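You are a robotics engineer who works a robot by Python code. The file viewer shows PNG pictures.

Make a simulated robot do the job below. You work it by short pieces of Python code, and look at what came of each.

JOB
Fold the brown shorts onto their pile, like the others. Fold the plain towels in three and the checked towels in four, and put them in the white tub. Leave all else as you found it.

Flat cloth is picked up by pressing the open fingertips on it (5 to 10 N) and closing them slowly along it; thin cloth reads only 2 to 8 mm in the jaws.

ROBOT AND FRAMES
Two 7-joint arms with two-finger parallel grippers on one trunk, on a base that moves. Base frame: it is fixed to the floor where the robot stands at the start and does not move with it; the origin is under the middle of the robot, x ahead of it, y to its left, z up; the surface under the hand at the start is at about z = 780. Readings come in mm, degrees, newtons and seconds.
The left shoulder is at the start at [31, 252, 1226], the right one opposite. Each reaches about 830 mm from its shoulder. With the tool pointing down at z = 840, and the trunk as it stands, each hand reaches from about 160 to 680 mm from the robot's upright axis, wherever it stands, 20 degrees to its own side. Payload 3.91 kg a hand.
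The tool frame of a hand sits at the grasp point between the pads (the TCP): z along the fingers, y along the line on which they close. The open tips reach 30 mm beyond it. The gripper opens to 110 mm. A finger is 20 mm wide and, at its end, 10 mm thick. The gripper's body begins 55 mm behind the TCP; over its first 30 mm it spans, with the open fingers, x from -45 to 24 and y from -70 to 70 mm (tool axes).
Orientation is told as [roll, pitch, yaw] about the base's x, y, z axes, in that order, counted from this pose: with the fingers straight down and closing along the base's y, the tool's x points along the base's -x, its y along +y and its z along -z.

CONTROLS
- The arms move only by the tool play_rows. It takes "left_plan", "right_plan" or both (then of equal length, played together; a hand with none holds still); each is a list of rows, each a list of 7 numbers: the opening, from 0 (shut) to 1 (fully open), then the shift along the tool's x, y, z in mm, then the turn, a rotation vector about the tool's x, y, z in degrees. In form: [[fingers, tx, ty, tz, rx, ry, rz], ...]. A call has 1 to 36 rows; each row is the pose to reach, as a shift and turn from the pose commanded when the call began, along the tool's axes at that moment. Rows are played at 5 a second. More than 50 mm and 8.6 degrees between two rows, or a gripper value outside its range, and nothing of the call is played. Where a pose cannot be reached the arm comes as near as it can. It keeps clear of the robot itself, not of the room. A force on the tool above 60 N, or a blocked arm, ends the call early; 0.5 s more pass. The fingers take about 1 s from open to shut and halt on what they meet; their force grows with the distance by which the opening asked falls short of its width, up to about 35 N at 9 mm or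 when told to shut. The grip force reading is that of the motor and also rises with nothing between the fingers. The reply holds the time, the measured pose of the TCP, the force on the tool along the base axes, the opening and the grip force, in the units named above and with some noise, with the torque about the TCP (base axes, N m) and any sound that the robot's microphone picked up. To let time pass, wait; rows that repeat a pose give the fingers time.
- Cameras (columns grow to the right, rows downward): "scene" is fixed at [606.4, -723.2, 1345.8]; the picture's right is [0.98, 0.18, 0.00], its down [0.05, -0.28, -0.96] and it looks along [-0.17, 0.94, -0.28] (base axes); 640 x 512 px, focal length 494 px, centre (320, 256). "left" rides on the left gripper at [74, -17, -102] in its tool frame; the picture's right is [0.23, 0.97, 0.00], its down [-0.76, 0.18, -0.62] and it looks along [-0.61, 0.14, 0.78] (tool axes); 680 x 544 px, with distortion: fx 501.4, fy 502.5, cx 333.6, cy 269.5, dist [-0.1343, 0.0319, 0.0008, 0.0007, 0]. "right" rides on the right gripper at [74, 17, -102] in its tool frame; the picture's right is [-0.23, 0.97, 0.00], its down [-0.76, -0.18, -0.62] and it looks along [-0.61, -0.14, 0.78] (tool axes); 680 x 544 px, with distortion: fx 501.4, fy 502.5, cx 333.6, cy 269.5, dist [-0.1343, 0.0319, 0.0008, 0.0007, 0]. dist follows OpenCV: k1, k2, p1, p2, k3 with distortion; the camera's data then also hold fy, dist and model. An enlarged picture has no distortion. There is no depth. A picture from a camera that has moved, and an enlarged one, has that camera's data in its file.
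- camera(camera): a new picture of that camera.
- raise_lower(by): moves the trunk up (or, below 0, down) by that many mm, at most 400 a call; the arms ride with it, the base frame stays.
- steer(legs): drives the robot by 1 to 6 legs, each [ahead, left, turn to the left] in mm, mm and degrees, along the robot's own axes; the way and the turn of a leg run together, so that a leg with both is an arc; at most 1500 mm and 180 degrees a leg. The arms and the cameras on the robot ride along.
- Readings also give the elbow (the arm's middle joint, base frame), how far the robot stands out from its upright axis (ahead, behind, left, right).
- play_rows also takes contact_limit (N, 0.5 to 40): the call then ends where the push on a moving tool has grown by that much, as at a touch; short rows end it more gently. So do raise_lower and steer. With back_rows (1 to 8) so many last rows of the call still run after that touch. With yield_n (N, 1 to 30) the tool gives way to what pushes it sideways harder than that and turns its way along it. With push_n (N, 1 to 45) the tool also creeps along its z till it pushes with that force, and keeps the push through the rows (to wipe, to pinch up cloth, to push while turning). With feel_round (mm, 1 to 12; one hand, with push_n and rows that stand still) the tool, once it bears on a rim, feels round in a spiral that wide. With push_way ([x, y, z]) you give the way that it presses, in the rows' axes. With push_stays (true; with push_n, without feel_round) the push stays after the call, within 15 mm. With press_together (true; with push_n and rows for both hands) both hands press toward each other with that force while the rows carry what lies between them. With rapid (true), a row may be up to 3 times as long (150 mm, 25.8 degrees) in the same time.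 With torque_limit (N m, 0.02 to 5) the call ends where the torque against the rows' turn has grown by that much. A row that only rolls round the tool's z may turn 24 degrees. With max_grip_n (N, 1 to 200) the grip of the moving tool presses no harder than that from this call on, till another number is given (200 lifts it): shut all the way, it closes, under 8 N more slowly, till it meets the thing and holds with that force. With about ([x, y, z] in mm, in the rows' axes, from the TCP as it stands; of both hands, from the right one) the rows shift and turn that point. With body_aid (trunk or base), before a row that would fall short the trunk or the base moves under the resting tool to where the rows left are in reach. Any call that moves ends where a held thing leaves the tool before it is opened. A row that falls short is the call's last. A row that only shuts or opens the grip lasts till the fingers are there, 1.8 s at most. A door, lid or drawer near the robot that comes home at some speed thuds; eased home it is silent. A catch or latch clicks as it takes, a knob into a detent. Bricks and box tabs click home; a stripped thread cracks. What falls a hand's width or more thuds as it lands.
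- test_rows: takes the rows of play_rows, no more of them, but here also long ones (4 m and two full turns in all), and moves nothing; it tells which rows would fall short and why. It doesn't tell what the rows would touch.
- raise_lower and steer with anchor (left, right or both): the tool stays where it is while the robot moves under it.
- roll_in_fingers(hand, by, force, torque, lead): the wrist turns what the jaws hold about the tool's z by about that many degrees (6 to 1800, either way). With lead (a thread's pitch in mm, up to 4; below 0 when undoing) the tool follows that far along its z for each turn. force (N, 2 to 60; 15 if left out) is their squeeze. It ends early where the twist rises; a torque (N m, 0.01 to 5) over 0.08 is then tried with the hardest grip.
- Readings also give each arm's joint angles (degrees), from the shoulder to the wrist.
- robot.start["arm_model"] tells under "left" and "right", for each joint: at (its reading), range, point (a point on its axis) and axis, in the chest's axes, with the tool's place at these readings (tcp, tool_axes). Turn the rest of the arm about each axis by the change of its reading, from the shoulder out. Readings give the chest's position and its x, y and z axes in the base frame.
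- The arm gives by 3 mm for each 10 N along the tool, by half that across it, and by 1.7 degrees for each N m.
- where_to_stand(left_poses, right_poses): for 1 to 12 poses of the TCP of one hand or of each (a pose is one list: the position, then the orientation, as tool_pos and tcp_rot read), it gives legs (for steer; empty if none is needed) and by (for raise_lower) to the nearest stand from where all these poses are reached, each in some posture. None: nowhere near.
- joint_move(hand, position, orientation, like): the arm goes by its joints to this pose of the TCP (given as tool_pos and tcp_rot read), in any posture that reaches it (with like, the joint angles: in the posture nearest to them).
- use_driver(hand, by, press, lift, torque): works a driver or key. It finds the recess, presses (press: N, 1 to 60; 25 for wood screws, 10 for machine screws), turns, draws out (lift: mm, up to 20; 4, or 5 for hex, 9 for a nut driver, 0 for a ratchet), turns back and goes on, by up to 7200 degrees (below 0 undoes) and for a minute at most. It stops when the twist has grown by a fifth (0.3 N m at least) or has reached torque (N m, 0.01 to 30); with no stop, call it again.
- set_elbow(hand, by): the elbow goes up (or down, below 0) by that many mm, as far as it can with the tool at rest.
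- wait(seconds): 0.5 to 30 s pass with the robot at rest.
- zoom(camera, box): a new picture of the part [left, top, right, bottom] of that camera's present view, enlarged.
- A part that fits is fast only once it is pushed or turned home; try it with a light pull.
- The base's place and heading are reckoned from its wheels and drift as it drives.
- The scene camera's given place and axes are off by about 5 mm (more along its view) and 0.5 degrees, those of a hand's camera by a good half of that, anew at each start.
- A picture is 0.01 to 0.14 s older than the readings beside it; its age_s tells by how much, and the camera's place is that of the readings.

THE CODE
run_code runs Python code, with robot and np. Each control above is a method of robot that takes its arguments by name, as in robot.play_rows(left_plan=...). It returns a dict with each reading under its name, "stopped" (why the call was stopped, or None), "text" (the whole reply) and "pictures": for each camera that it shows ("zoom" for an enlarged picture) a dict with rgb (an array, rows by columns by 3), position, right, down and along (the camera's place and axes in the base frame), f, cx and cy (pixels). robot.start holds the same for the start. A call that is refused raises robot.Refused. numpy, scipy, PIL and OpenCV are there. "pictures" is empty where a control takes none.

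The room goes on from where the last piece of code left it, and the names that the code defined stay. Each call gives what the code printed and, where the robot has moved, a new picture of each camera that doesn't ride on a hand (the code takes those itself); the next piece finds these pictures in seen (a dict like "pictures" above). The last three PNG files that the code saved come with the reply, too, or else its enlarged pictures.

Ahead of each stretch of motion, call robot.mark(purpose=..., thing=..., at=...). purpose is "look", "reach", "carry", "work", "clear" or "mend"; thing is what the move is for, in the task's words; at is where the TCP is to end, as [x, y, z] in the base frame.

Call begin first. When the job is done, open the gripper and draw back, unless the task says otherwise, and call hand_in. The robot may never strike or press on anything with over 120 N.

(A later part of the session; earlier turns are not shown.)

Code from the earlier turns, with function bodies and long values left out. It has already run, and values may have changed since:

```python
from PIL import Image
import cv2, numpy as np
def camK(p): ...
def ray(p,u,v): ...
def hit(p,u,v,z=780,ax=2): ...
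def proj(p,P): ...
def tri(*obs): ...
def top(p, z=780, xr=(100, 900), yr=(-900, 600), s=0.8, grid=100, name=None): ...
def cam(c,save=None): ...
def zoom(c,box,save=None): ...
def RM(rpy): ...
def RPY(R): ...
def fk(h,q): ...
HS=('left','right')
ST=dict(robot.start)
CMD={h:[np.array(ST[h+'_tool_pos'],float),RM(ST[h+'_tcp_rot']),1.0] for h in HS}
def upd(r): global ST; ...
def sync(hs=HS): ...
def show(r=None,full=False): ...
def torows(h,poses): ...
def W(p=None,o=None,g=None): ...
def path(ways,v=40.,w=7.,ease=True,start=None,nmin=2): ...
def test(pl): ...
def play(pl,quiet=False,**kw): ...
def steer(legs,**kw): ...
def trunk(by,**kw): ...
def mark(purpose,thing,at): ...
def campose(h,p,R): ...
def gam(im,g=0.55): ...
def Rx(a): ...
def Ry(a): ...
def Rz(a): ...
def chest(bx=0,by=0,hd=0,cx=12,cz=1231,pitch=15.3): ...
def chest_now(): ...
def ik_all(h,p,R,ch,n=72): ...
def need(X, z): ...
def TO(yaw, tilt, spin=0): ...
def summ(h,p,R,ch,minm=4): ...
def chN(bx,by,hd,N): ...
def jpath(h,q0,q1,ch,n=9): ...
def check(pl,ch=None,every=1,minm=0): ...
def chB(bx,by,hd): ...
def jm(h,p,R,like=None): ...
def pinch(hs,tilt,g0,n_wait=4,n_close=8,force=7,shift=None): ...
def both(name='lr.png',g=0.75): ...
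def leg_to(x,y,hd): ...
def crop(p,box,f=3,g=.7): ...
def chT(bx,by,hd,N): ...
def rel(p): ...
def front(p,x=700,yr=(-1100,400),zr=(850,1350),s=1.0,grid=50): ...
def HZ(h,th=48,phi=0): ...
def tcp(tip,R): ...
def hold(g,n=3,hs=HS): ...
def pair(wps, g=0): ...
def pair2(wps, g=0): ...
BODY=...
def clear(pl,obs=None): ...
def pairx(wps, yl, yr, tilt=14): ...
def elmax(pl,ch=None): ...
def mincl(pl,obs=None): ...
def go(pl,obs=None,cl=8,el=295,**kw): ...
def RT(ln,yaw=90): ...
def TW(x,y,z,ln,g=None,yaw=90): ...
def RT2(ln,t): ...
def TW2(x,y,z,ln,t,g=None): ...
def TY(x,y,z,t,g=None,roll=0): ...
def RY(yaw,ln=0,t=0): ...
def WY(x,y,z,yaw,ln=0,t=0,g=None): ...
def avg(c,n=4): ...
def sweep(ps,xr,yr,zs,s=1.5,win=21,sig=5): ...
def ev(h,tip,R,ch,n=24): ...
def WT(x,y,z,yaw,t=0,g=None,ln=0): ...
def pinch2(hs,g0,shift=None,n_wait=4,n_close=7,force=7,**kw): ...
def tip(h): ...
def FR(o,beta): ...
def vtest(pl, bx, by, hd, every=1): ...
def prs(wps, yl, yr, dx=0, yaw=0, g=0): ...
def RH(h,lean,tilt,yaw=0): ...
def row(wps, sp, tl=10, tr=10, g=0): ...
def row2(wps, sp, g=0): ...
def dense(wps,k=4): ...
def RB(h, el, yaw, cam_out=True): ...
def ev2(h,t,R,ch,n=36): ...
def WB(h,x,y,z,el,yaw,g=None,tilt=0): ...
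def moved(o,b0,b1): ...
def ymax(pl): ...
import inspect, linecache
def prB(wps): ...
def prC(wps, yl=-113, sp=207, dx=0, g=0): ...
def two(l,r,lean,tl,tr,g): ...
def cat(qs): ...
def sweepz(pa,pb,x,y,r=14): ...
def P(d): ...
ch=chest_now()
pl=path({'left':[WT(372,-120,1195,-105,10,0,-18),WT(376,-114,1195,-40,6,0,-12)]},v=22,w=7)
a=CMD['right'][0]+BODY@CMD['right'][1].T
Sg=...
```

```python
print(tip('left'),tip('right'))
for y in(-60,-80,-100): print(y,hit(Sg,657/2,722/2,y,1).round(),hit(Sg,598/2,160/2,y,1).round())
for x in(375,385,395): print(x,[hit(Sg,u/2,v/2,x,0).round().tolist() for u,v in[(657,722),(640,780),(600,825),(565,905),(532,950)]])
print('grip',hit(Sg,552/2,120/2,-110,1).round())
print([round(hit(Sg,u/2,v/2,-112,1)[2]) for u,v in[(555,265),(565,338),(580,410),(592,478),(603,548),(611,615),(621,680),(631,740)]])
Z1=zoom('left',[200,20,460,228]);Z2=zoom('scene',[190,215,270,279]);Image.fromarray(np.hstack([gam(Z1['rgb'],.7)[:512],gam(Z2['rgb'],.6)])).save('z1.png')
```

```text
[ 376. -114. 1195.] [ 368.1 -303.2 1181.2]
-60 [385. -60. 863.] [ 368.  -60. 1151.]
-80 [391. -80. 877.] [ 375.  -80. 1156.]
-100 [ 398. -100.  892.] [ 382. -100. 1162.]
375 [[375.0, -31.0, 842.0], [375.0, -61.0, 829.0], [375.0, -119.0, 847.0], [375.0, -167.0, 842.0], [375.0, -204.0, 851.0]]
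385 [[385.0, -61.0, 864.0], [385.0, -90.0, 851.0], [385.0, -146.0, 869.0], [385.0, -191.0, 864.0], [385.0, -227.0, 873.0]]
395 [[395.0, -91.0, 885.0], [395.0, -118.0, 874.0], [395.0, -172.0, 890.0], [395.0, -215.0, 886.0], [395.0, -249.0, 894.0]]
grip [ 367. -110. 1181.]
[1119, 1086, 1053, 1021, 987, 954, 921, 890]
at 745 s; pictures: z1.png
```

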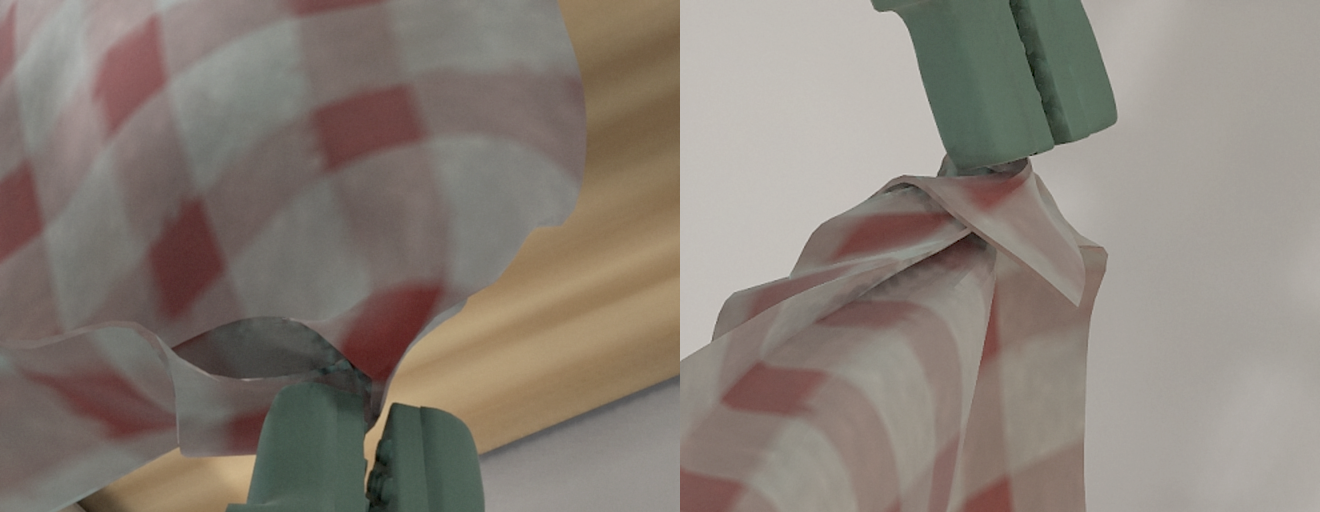

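```python
def prD(wps,dy=0):
    # (x,z,leanL,leanR,tiltR,spacing)
    o={'left':[],'right':[]}
    for x,z,ll,lr,tr,sp in wps:
        o['left'].append(WT(x+8,-220+dy+sp/2-6,z-1,-40,6,0,-ll));o['right'].append(WT(x,-220+dy-sp/2,z+2,90,tr,0,-lr))
    return o
pl=path(prD([(362,1165,12,38,22,198),(362,1134,12,37,22,201),(426,1108,12,34,20,202),(548,986,14,28,17,203),(615,908,18,26,15,203),(570,897,14,24,14,203),(510,856,8,18,13,203),(468,820,4,12,12,203)]),v=21)
check(pl,every=3)
mark('work','red checked towel',[437,-325,820])
if go(pl,el=300):
    L152,R152=both(g=0.85)
    Sg=zoom('scene',[220,420,420,512]);Image.fromarray(gam(Sg['rgb'],.75)).save('z1.png')
    Image.fromarray(np.hstack([gam(top(p,z=783,xr=(340,660),yr=(-380,-50),s=2,grid=50),.8) for p in(L152,R152,Sg)])).save('t.png')
```

```text
left outermost elbow y / joint margin: 173/14 180/18 168/20 158/24 148/30 134/36 112/43 112/45 137/44 151/43 155/42
right outermost elbow y / joint margin: -695/19 -710/12 -698/22 -685/30 -672/38 -654/47 -624/48 -618/47 -640/48 -647/45 -648/44
TEST 30 rows: every row is in reach
elbow max y 179 clearance 69
stopped: None
L [471.1, -124.0, 849.6] [2.6, -9.0, -40.7] F [1.6, -3.2, -0.5] w 2.0 g 6.5 q [120, 33, -107, 99, 82, -67, 28] el [296, 147, 1121]
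R [461.5, -327.6, 850.3] [-12.5, -11.9, 92.7] F [1.0, 2.7, -0.1] w 2.0 g 34.9 q [118, 28, -104, 101, 78, -61, -15] el [306, -643, 1109]
t 751.9 base [-69.0, -259.4, -0.2] chest [-17.8, -259.3, 1129.5] pitch 28.2 out [590.0, 300.0, 480.0, 450.0] trunk [-384.0, 130.0]
at 752 s; pictures: scene, lr.png, z1.png, t.png
```

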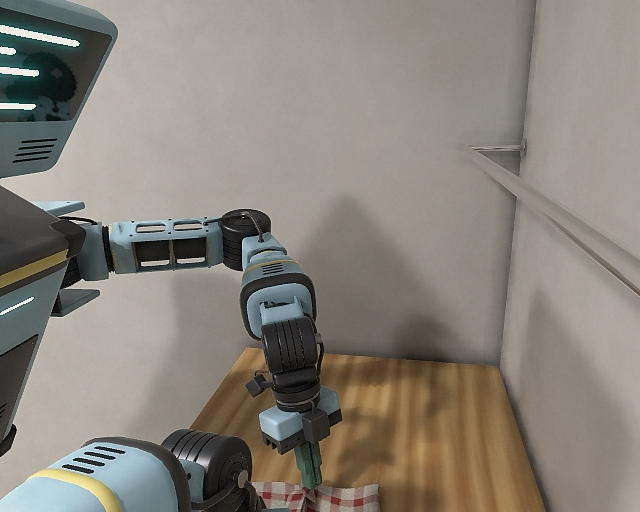

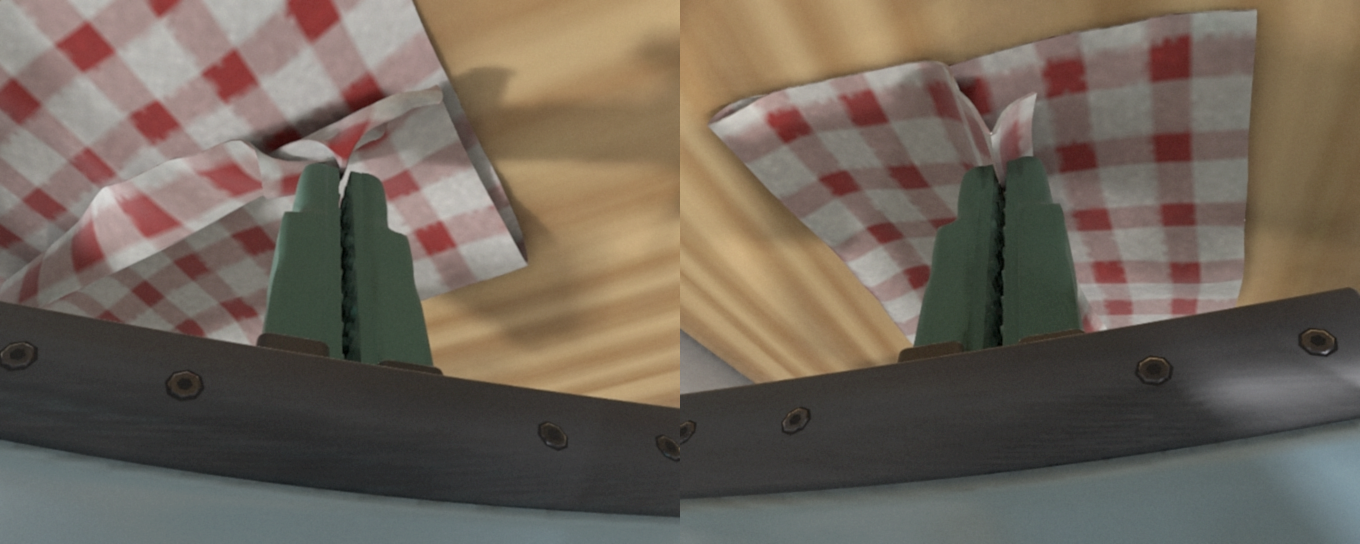

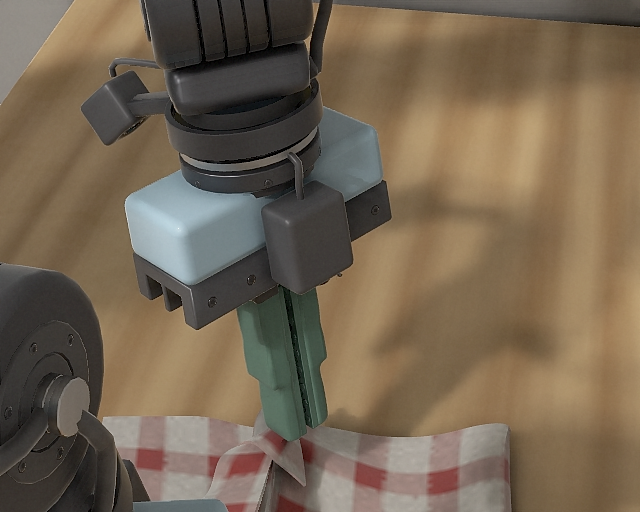

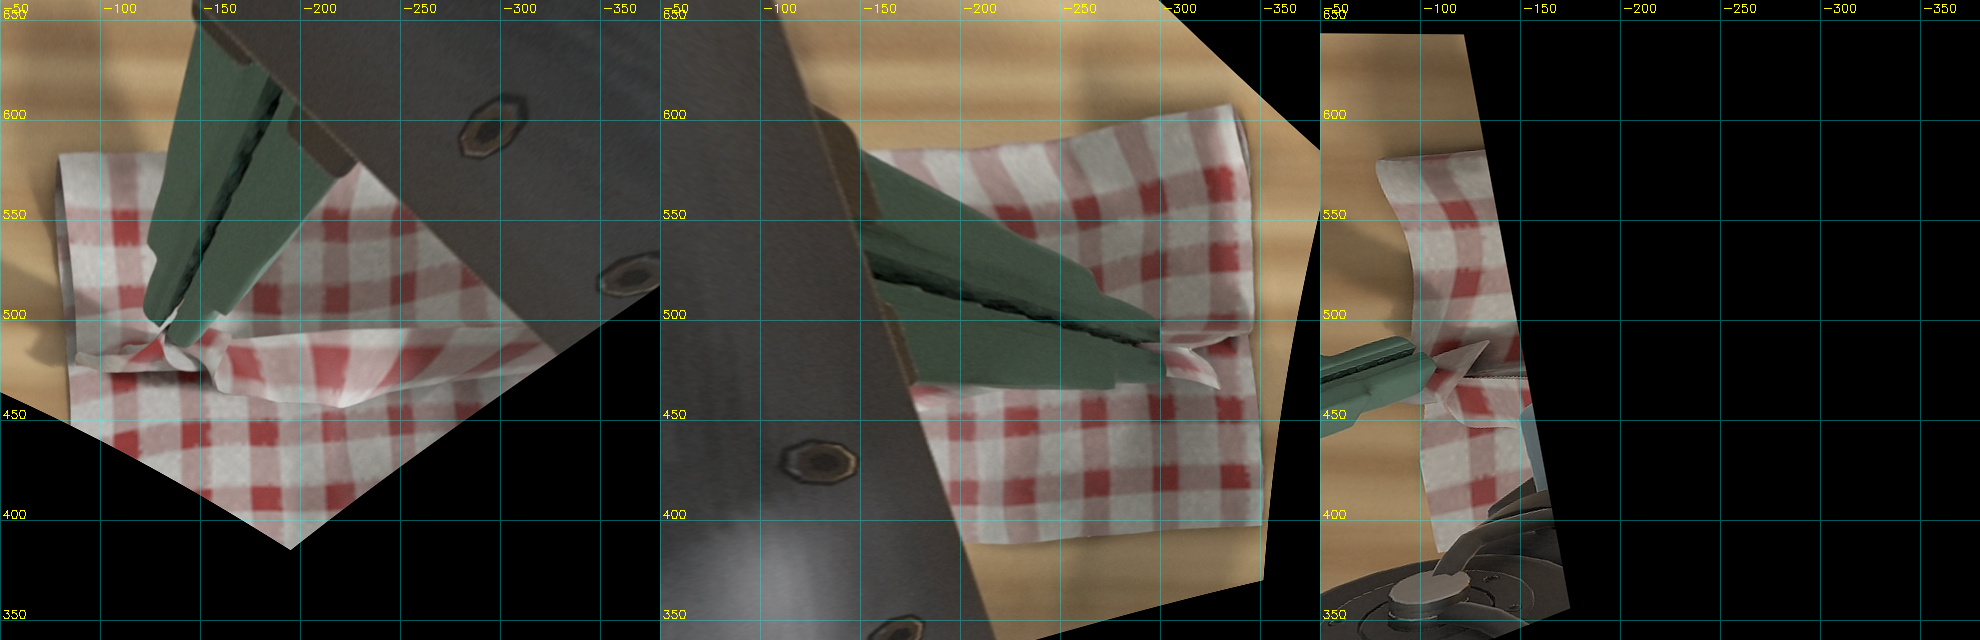

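```python
pa=path({'left':[WT(462,-126,803,-40,6,0,-3),WT(449,-125,790,-40,6,0,-2)],'right':[WT(464,-321,806,92,12,0,-8),WT(458,-322,791.5,93,10,0,-5)]},v=10,ease=False)
pb=path({'left':[WT(446,-124,790,-40,6,0.1,-2),WT(438,-118,792,-40,6,0.22,-2),WT(430,-112,830,-42,6,0.25,-2)],'right':[WT(452,-322,791.5,93,10,0.12,-5),WT(441,-322,792,93,10,0.32,-5),WT(438,-322,830,93,10,0.35,-5)]},v=12,ease=False,start={h:pa[h][-1] for h in HS})
pc=path({'left':[WT(450,-105,895,-85,10,0.3)],'right':[WT(445,-328,900,78,10,0.35)]},v=30,start={h:pb[h][-1] for h in HS})
if go(pa,quiet=True):
    mark('clear','red checked towel',[443,-333,930])
    if go({h:pb[h]+pc[h] for h in HS}):
        L153,R153=both(g=0.85)
        Image.fromarray(np.hstack([gam(top(p,z=783,xr=(340,660),yr=(-380,-50),s=2,grid=50),.8) for p in(L153,R153)])).save('t.png')
```

```text
TEST 4 rows: every row is in reach
elbow max y 160 clearance 51
TEST 15 rows: every row is in reach
elbow max y 187 clearance 51
stopped: None
L [449.4, -100.9, 924.9] [0.3, -9.8, -85.4] F [1.4, -1.0, -0.7] w 32.3 g 0.0 q [126, 40, -102, 102, 98, -73, -25] el [273, 183, 1153]
R [444.3, -333.4, 929.4] [0.0, -9.7, 78.0] F [1.0, -0.4, -0.2] w 38.4 g 0.0 q [125, 28, -99, 99, 96, -74, -8] el [305, -641, 1151]
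t 757.1 base [-69.0, -259.4, -0.2] chest [-18.4, -259.0, 1130.7] pitch 28.1 out [580.0, 300.0, 510.0, 440.0] trunk [-384.0, 130.0]
at 757 s; pictures: scene, lr.png, t.png
```

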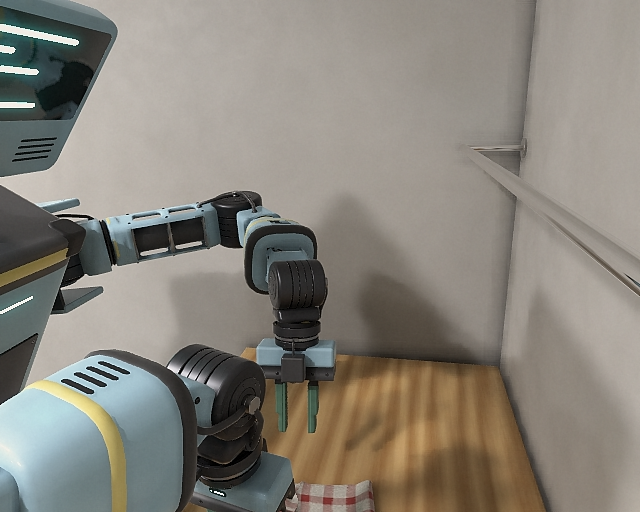

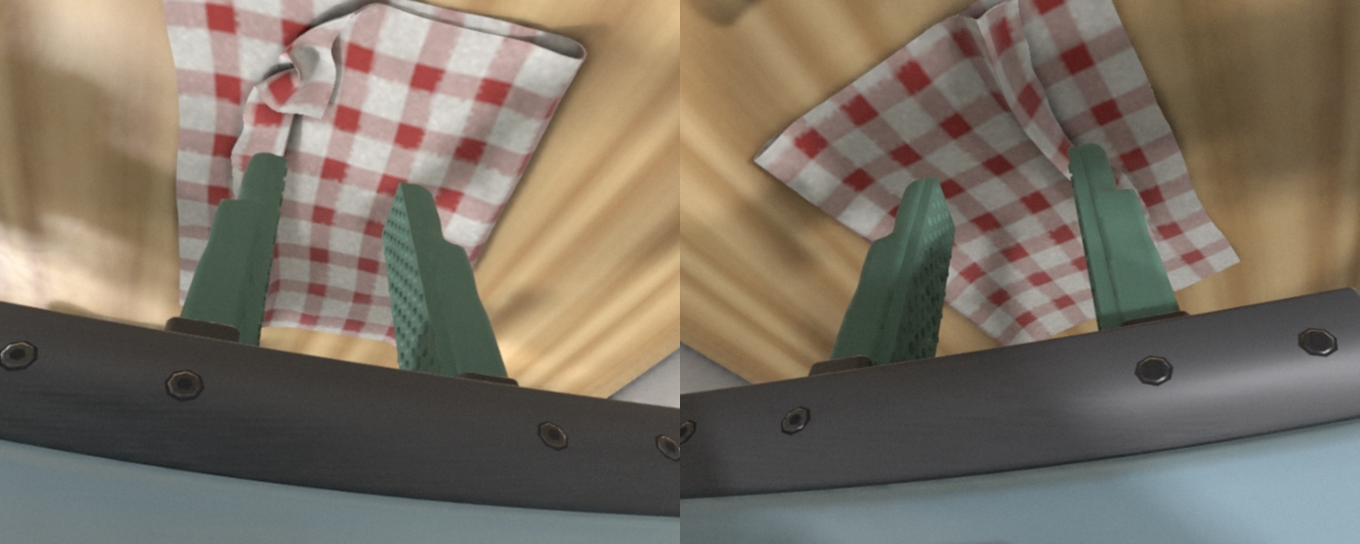

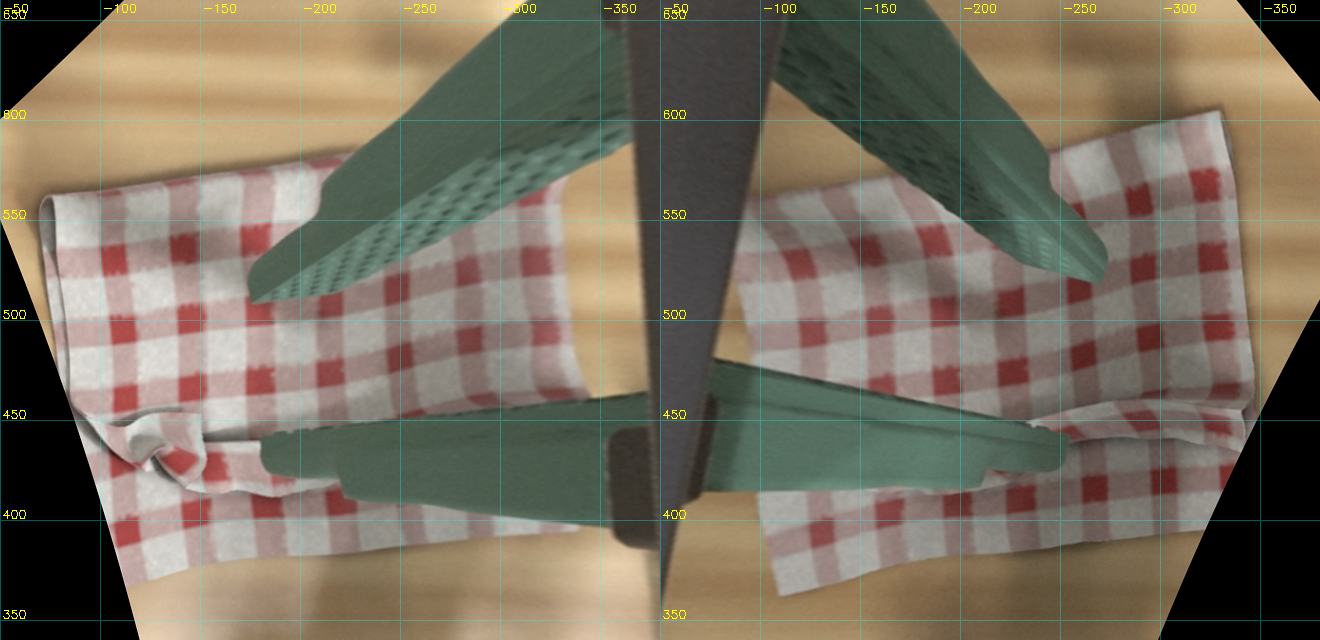

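```python
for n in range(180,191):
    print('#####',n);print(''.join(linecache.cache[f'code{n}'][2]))
Z1=zoom('left',[200,0,400,160]);Z2=zoom('right',[240,0,440,160]);Image.fromarray(np.hstack([gam(Z1['rgb'],.8),gam(Z2['rgb'],.8)])).save('z1.png')
```

```text
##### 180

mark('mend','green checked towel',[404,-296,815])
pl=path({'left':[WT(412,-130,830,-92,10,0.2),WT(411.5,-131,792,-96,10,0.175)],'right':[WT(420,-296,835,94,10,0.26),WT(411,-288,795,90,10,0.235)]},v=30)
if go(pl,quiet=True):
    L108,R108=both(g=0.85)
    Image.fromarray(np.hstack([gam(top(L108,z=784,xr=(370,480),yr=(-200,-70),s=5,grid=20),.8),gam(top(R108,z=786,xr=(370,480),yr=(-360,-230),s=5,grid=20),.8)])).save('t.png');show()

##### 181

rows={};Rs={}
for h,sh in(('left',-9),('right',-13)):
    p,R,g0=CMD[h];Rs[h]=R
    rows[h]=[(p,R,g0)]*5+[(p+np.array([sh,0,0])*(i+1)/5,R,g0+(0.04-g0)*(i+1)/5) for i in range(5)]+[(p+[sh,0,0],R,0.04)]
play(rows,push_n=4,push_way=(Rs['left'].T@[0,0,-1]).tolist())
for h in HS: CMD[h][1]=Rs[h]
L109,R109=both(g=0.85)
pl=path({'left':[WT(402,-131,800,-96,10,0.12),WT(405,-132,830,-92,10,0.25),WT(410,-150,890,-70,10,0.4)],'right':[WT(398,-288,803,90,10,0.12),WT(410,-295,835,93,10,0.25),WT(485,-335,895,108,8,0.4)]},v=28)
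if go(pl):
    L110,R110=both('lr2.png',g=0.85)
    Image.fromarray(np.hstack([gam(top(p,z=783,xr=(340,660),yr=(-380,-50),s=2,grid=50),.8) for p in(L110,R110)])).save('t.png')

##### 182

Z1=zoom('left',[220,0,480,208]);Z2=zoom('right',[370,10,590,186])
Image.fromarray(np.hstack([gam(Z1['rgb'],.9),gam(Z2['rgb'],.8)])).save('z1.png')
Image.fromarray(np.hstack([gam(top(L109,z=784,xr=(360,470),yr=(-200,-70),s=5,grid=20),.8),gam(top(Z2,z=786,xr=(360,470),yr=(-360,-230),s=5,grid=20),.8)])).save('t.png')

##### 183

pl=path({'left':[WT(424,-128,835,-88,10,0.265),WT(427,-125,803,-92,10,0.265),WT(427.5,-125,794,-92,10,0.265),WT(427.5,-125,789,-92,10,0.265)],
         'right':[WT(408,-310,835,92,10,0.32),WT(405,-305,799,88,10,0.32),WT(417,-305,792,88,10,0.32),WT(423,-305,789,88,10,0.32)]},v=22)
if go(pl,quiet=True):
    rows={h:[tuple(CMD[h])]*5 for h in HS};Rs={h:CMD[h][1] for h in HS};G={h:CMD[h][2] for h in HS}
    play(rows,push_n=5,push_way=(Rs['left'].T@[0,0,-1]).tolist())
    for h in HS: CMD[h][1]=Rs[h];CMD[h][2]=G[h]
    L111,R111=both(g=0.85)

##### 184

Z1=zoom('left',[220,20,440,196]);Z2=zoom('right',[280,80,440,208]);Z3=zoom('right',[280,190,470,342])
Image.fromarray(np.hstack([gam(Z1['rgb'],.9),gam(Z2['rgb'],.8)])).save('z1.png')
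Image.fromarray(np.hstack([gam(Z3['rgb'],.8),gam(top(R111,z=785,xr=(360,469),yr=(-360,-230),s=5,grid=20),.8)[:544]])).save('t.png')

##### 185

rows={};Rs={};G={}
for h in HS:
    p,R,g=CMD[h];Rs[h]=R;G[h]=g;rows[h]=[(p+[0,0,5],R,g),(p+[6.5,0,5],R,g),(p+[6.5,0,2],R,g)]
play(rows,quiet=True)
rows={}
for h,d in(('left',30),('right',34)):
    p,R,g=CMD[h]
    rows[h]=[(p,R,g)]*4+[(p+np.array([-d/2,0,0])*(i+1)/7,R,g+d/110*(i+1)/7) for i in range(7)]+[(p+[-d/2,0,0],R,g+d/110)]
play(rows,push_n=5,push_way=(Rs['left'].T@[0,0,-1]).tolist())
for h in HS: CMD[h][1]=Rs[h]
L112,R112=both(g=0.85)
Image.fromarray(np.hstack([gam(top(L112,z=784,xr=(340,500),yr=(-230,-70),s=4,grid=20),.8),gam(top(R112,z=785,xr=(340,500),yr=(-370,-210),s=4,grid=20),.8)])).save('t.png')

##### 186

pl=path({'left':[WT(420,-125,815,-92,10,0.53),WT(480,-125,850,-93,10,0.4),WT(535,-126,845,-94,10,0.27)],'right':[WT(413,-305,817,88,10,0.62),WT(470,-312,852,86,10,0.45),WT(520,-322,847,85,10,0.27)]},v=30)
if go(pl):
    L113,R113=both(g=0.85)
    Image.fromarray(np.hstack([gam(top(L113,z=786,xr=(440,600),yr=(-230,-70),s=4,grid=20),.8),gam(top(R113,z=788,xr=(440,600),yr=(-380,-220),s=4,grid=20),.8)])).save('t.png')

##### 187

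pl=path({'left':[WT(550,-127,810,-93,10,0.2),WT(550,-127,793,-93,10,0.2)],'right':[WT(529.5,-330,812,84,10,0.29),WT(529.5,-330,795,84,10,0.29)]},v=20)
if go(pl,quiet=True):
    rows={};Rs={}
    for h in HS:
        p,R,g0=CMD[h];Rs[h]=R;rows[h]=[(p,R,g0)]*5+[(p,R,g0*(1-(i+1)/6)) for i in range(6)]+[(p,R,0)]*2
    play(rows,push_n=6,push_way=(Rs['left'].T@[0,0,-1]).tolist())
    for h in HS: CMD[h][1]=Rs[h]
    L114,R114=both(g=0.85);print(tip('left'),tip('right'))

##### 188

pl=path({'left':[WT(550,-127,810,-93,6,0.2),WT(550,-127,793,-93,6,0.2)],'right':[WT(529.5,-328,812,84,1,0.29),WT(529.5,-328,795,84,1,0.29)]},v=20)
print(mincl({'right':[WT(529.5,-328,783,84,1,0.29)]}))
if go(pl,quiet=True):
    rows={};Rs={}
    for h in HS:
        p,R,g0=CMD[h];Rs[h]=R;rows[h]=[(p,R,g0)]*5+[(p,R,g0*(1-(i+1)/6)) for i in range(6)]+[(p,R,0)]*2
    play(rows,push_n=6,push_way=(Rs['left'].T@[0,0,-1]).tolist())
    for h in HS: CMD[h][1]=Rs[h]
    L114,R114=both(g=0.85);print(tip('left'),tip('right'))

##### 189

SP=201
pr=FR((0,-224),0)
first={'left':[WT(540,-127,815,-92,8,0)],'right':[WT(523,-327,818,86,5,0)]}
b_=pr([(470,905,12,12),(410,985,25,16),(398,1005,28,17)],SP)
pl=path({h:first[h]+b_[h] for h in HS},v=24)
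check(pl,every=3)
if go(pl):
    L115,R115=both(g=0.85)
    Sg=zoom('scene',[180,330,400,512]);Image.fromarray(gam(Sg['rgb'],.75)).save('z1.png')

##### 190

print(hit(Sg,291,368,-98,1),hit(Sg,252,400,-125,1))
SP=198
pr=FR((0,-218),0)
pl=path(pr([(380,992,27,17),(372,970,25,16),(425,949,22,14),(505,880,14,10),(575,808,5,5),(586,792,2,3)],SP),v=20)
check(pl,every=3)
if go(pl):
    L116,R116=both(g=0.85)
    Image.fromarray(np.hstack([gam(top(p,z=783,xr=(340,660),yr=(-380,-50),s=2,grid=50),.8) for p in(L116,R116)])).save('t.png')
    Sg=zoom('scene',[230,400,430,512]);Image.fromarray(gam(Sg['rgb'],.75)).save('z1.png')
at 757 s; pictures: z1.png
```

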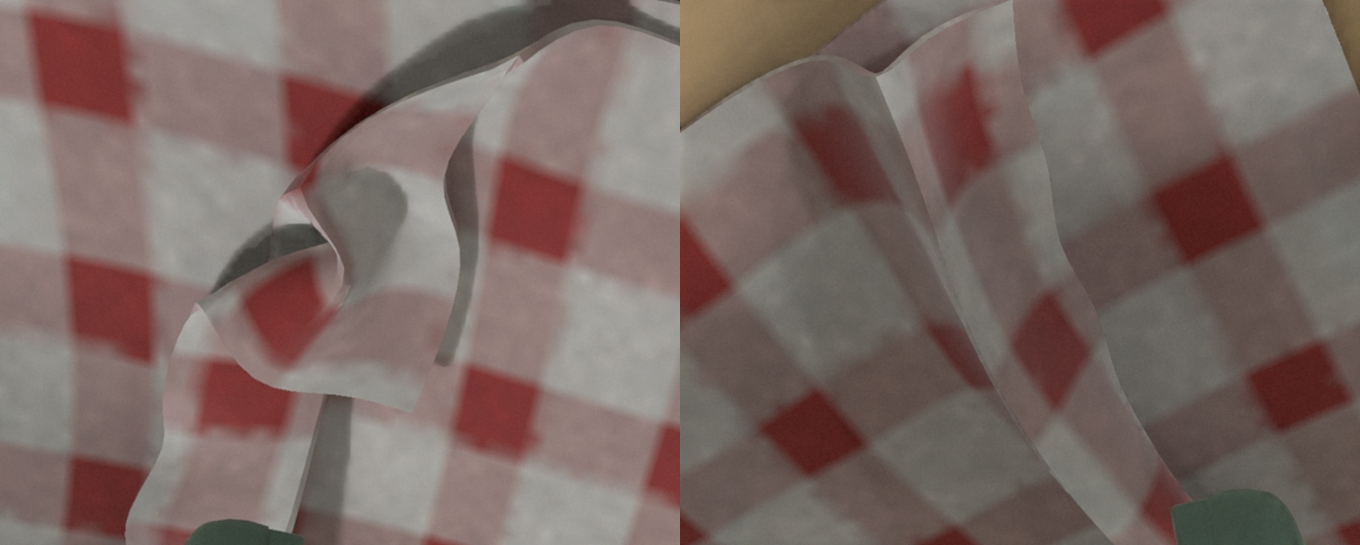

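```python
mark('mend','red checked towel',[580,-309,812])
pl=path({'left':[WT(540,-106,845,-81,7,0.29)],'right':[WT(570,-308,848,99,4,0.29)]},v=30)
clear(pl)
if go(pl):
    L154,R154=both(g=0.85)
    Image.fromarray(np.hstack([gam(top(L154,z=788,xr=(480,640),yr=(-210,-50),s=4,grid=20),.8),gam(top(R154,z=790,xr=(480,640),yr=(-370,-210),s=4,grid=20),.8)])).save('t.png')
```

```text
left clearance {'tub': (303, 6), 'pile': (277, 6), 'bodyz': (926, 6)}
right clearance {'tub': (74, 6), 'pile': (89, 3), 'bodyz': (931, 6)}
TEST 7 rows: every row is in reach
elbow max y 183 clearance 74
stopped: None
L [539.2, -103.8, 875.4] [-0.1, -7.0, -81.5] F [1.5, -1.1, -0.4] w 32.3 g 0.0 q [119, 28, -102, 75, 98, -74, -35] el [309, 120, 1119]
R [570.2, -310.3, 877.4] [-0.1, -4.2, 98.9] F [1.0, -0.2, 0.2] w 32.6 g 0.0 q [117, 6, -99, 50, 98, -80, -55] el [333, -515, 1107]
t 759.1 base [-69.0, -259.4, -0.2] chest [-18.0, -258.9, 1129.0] pitch 28.3 out [700.0, 300.0, 450.0, 320.0] trunk [-384.0, 130.0]
at 759 s; pictures: scene, lr.png, t.png
```

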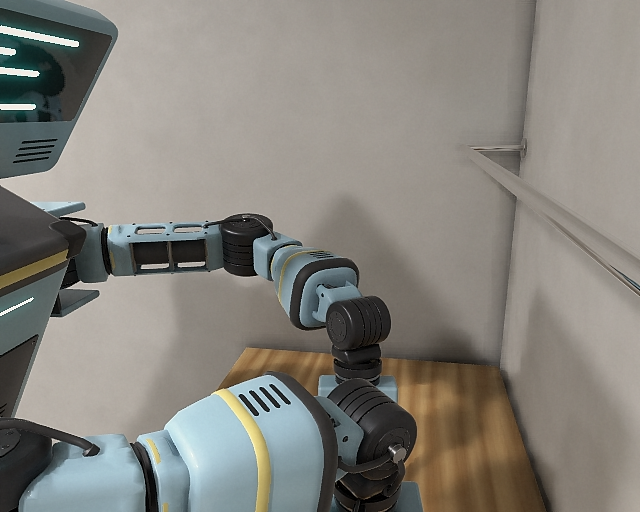

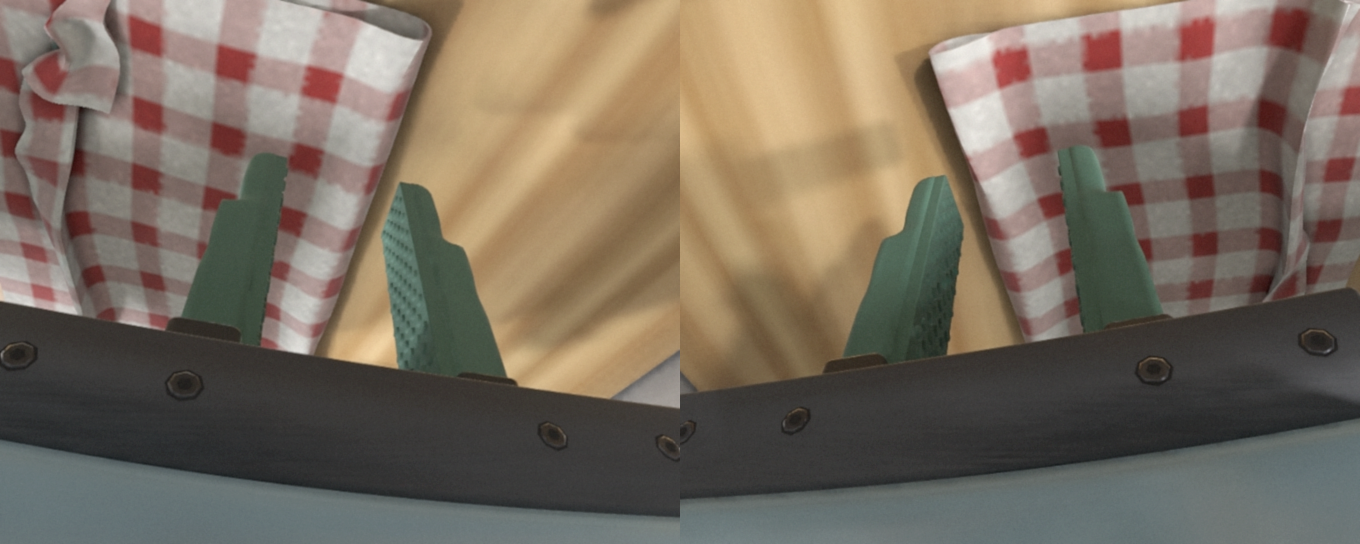

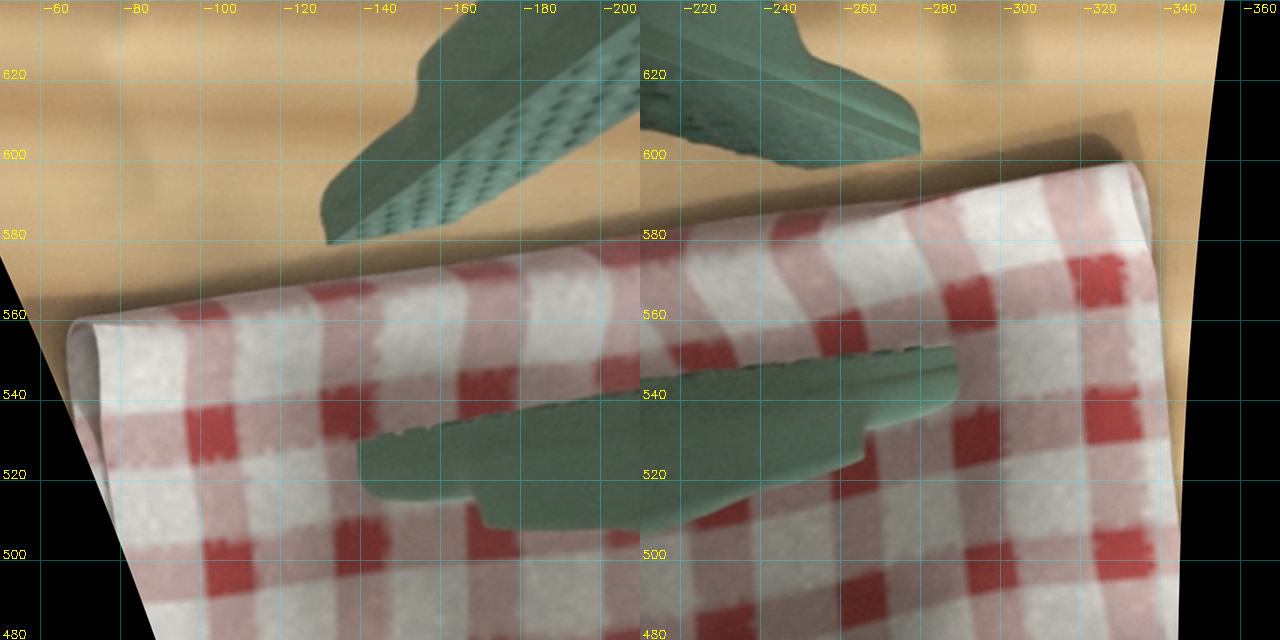

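```python
pl=path({'left':[WT(552.5,-103,812,-81,6,0.29),WT(552.5,-103,793,-81,6,0.29)],'right':[WT(583.5,-309,815,100,3,0.29),WT(583.5,-309,796,100,3,0.29)]},v=20)
print(mincl({'right':[WT(583.5,-309,783,100,3,0.29)]}))
if go(pl,quiet=True):
    pinch2(['left','right'],0.29,n_wait=4,n_close=6,force=6)
    L155,R155=both('lr0.png',g=0.85);print(tip('left'),tip('right'))
```

```text
28.331564316211267
TEST 3 rows: every row is in reach
elbow max y 115 clearance 34
stopped: stopped in row 9 (right hand): the held thing left the tool; the commanded pose is now the measured one
L [553.0, -101.9, 809.7] [0.2, -5.9, -81.4] F [1.1, -0.8, 1.4] w 5.8 g 0.2 q [113, 24, -104, 67, 96, -69, -39] el [315, 99, 1084]
R [584.6, -311.6, 813.5] [0.2, -2.8, 100.0] F [1.2, -0.1, 1.3] w 4.4 g 0.2 q [110, -2, -99, 34, 95, -77, -64] el [327, -474, 1066]
t 767.0 base [-69.0, -259.4, -0.2] chest [-18.3, -258.9, 1129.4] pitch 28.2 out [710.0, 300.0, 430.0, 310.0] trunk [-384.0, 130.0]
[ 553.5 -105.   779.9] [ 584.3 -310.1  783.5]
at 767 s; pictures: scene, lr0.png
```

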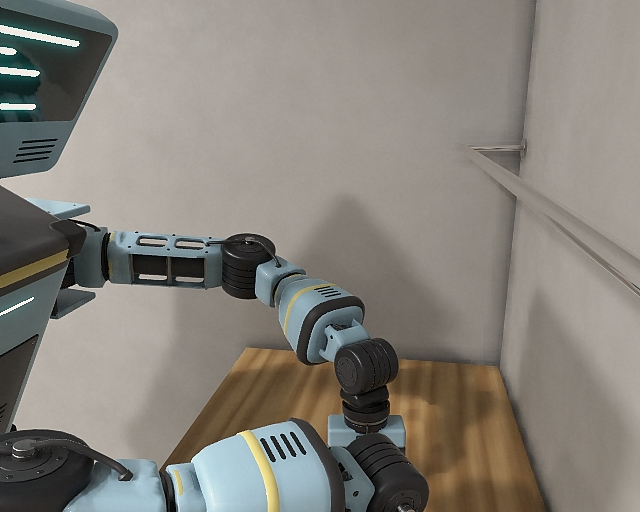

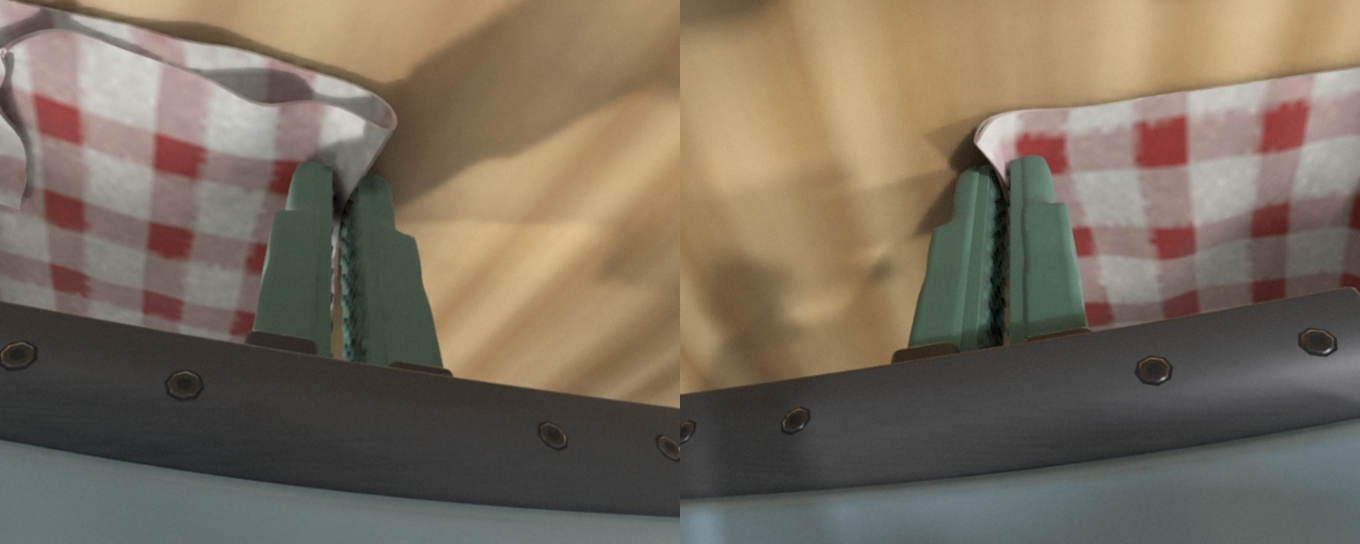

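```python
rows={h:[(CMD[h][0],CMD[h][1],0)]*3 for h in HS}
play(rows)
if min(ST['left_grasp_force'],ST['right_grasp_force'])>20:
    tl,tr=tip('left'),tip('right');SP=float(np.linalg.norm((tl-tr)[:2]))-2;print(SP)
    pr=FR((0,-218),0)
    first={'left':[WT(546,-106,815,-82,8,0)],'right':[WT(575,-310,818,99,5,0)]}
    b_=pr([(485,905,12,12),(415,985,25,16),(395,1012,28,17)],SP)
    pl=path({h:first[h]+b_[h] for h in HS},v=24)
    if go(pl):
        L156,R156=both(g=0.85)
        Sg=zoom('scene',[180,330,400,512]);Image.fromarray(gam(Sg['rgb'],.75)).save('z1.png')
```

```text
stopped: None
L [552.9, -102.0, 809.7] [0.3, -5.9, -81.4] F [1.9, -0.9, 1.2] w 2.0 g 34.7 q [113, 24, -104, 67, 96, -69, -39] el [315, 99, 1084]
R [584.5, -311.7, 813.4] [0.2, -2.8, 99.9] F [1.3, 0.4, 1.6] w 2.0 g 34.7 q [110, -1, -99, 35, 95, -77, -64] el [327, -474, 1066]
t 768.0 base [-69.0, -259.4, -0.2] chest [-18.2, -258.9, 1129.5] pitch 28.2 out [710.0, 300.0, 430.0, 310.0] trunk [-384.0, 130.0]
205.36221473606145
TEST 15 rows: every row is in reach
elbow max y 244 clearance 30
stopped: None
L [381.3, -106.1, 1036.4] [29.1, -14.9, -98.4] F [1.3, -1.5, -1.1] w 2.0 g 35.3 q [136, 54, -94, 133, 81, -69, -11] el [209, 246, 1185]
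R [381.5, -328.9, 1037.3] [-28.7, -14.8, 98.3] F [0.9, 0.0, -0.2] w 2.0 g 35.1 q [135, 38, -92, 128, 78, -72, 0] el [269, -691, 1199]
t 771.3 base [-69.0, -259.4, -0.2] chest [-17.9, -259.1, 1128.5] pitch 28.3 out [480.0, 300.0, 570.0, 490.0] trunk [-384.0, 130.0]
at 773 s; pictures: scene, lr.png, z1.png
```

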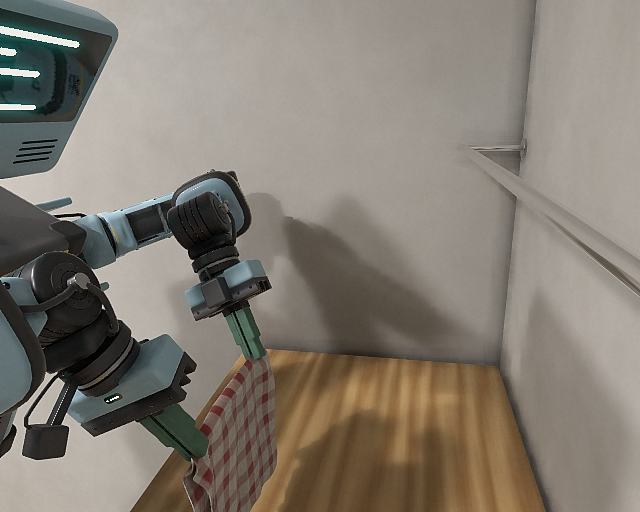

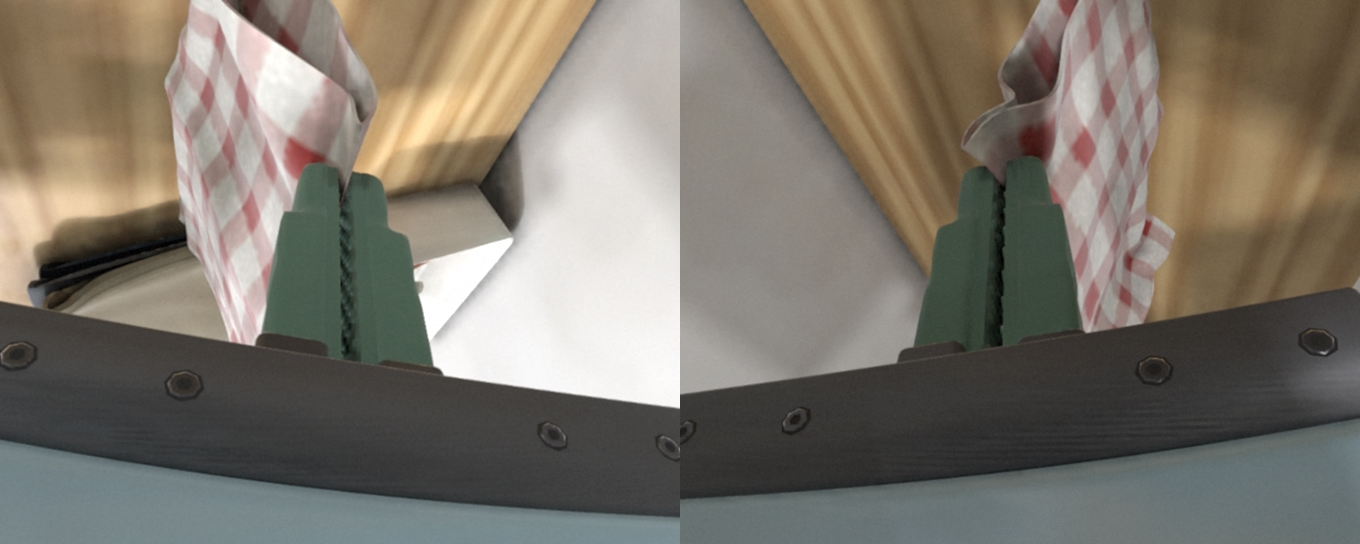

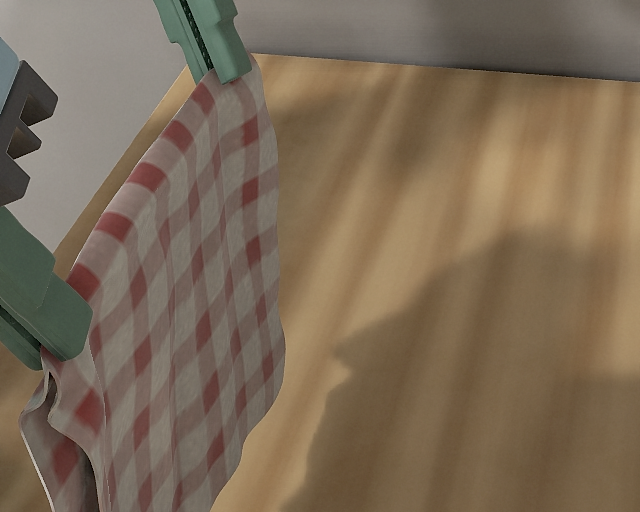

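```python
Z2=zoom('right',[400,190,540,302]);Z1=zoom('right',[380,0,560,220]);Image.fromarray(np.hstack([gam(Z2['rgb'],.8),gam(Z1['rgb'],.8)])).save('z1.png')
Z3=zoom('left',[120,0,330,250]);Image.fromarray(gam(Z3['rgb'],.8)).save('z2.png')
print(tip('left'),tip('right'),hit(Sg,283,392,-95,1))
for z in(830,845,860): print(z,hit(R156,493,232,z).round(),hit(R156,470,215,z).round(),hit(R156,480,105,z).round())
```

```text
[ 395.  -115.3 1012. ] [ 395.  -320.7 1012. ] [420.7 -95.  801.3]
830 [382. -75. 830.] [402. -92. 830.] [ 395. -208.  830.]
845 [379. -95. 845.] [ 398. -110.  845.] [ 392. -220.  845.]
860 [ 376. -114.  860.] [ 394. -129.  860.] [ 388. -232.  860.]
at 773 s; pictures: z1.png, z2.png
```

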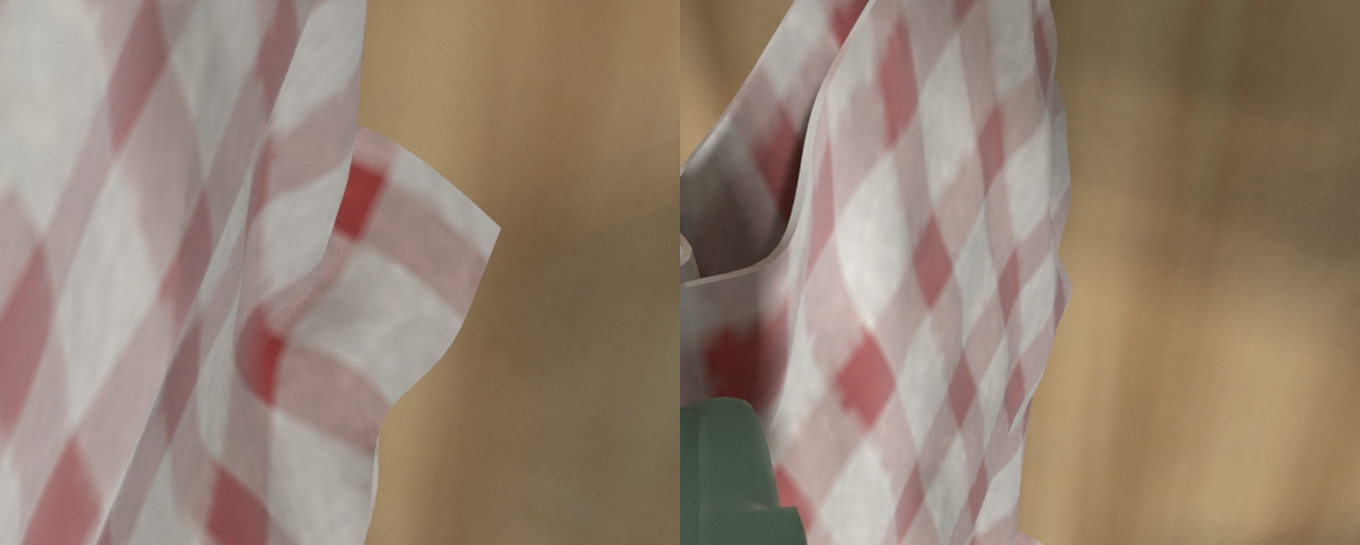

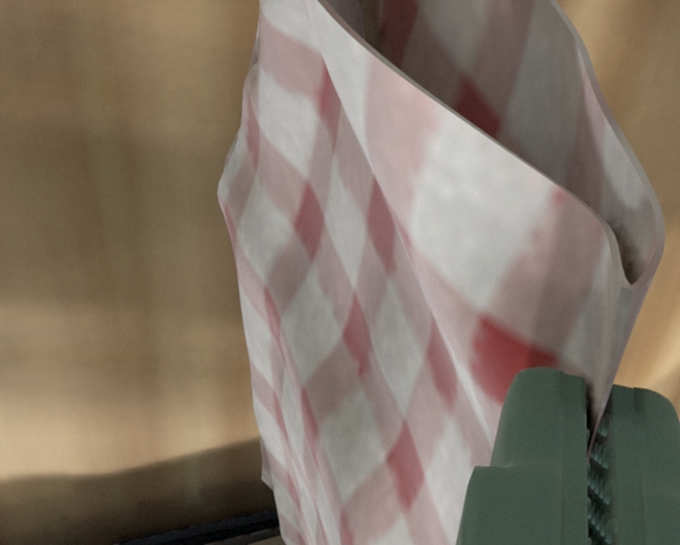

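```python
SP=203
pr=FR((0,-216),0)
pl=path(pr([(374,998,27,17),(366,978,25,16),(420,957,22,14),(502,886,14,10),(576,812,6,5),(594,793,4,3)],SP),v=20)
check(pl,every=3)
mark('work','red checked towel',[594,-320,823])
if go(pl):
    L157,R157=both(g=0.85)
    Sg=zoom('scene',[230,400,430,512]);Image.fromarray(gam(Sg['rgb'],.75)).save('z1.png')
    Image.fromarray(np.hstack([gam(top(p,z=783,xr=(340,660),yr=(-380,-50),s=2,grid=50),.8) for p in(L157,R157)])).save('t.png')
```

```text
left outermost elbow y / joint margin: 247/9 244/7 223/21 200/33 169/45 129/43 72/41 62/40
right outermost elbow y / joint margin: -692/14 -684/13 -670/26 -651/39 -621/45 -580/40 -516/29 -502/26
TEST 20 rows: every row is in reach
elbow max y 248 clearance 28
stopped: None
L [591.0, -113.9, 822.7] [4.0, -2.9, -90.8] F [1.3, -0.7, -0.5] w 2.0 g 34.7 q [113, 17, -102, 55, 94, -71, -52] el [326, 59, 1084]
R [591.5, -319.1, 821.8] [-4.2, -2.7, 90.4] F [1.1, -0.5, -0.1] w 2.0 g 35.3 q [111, 3, -99, 44, 91, -73, -50] el [330, -502, 1073]
t 777.3 base [-69.0, -259.4, -0.2] chest [-18.0, -259.0, 1128.9] pitch 28.3 out [710.0, 300.0, 390.0, 310.0] trunk [-384.0, 130.0]
at 777 s; pictures: scene, lr.png, z1.png, t.png
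```

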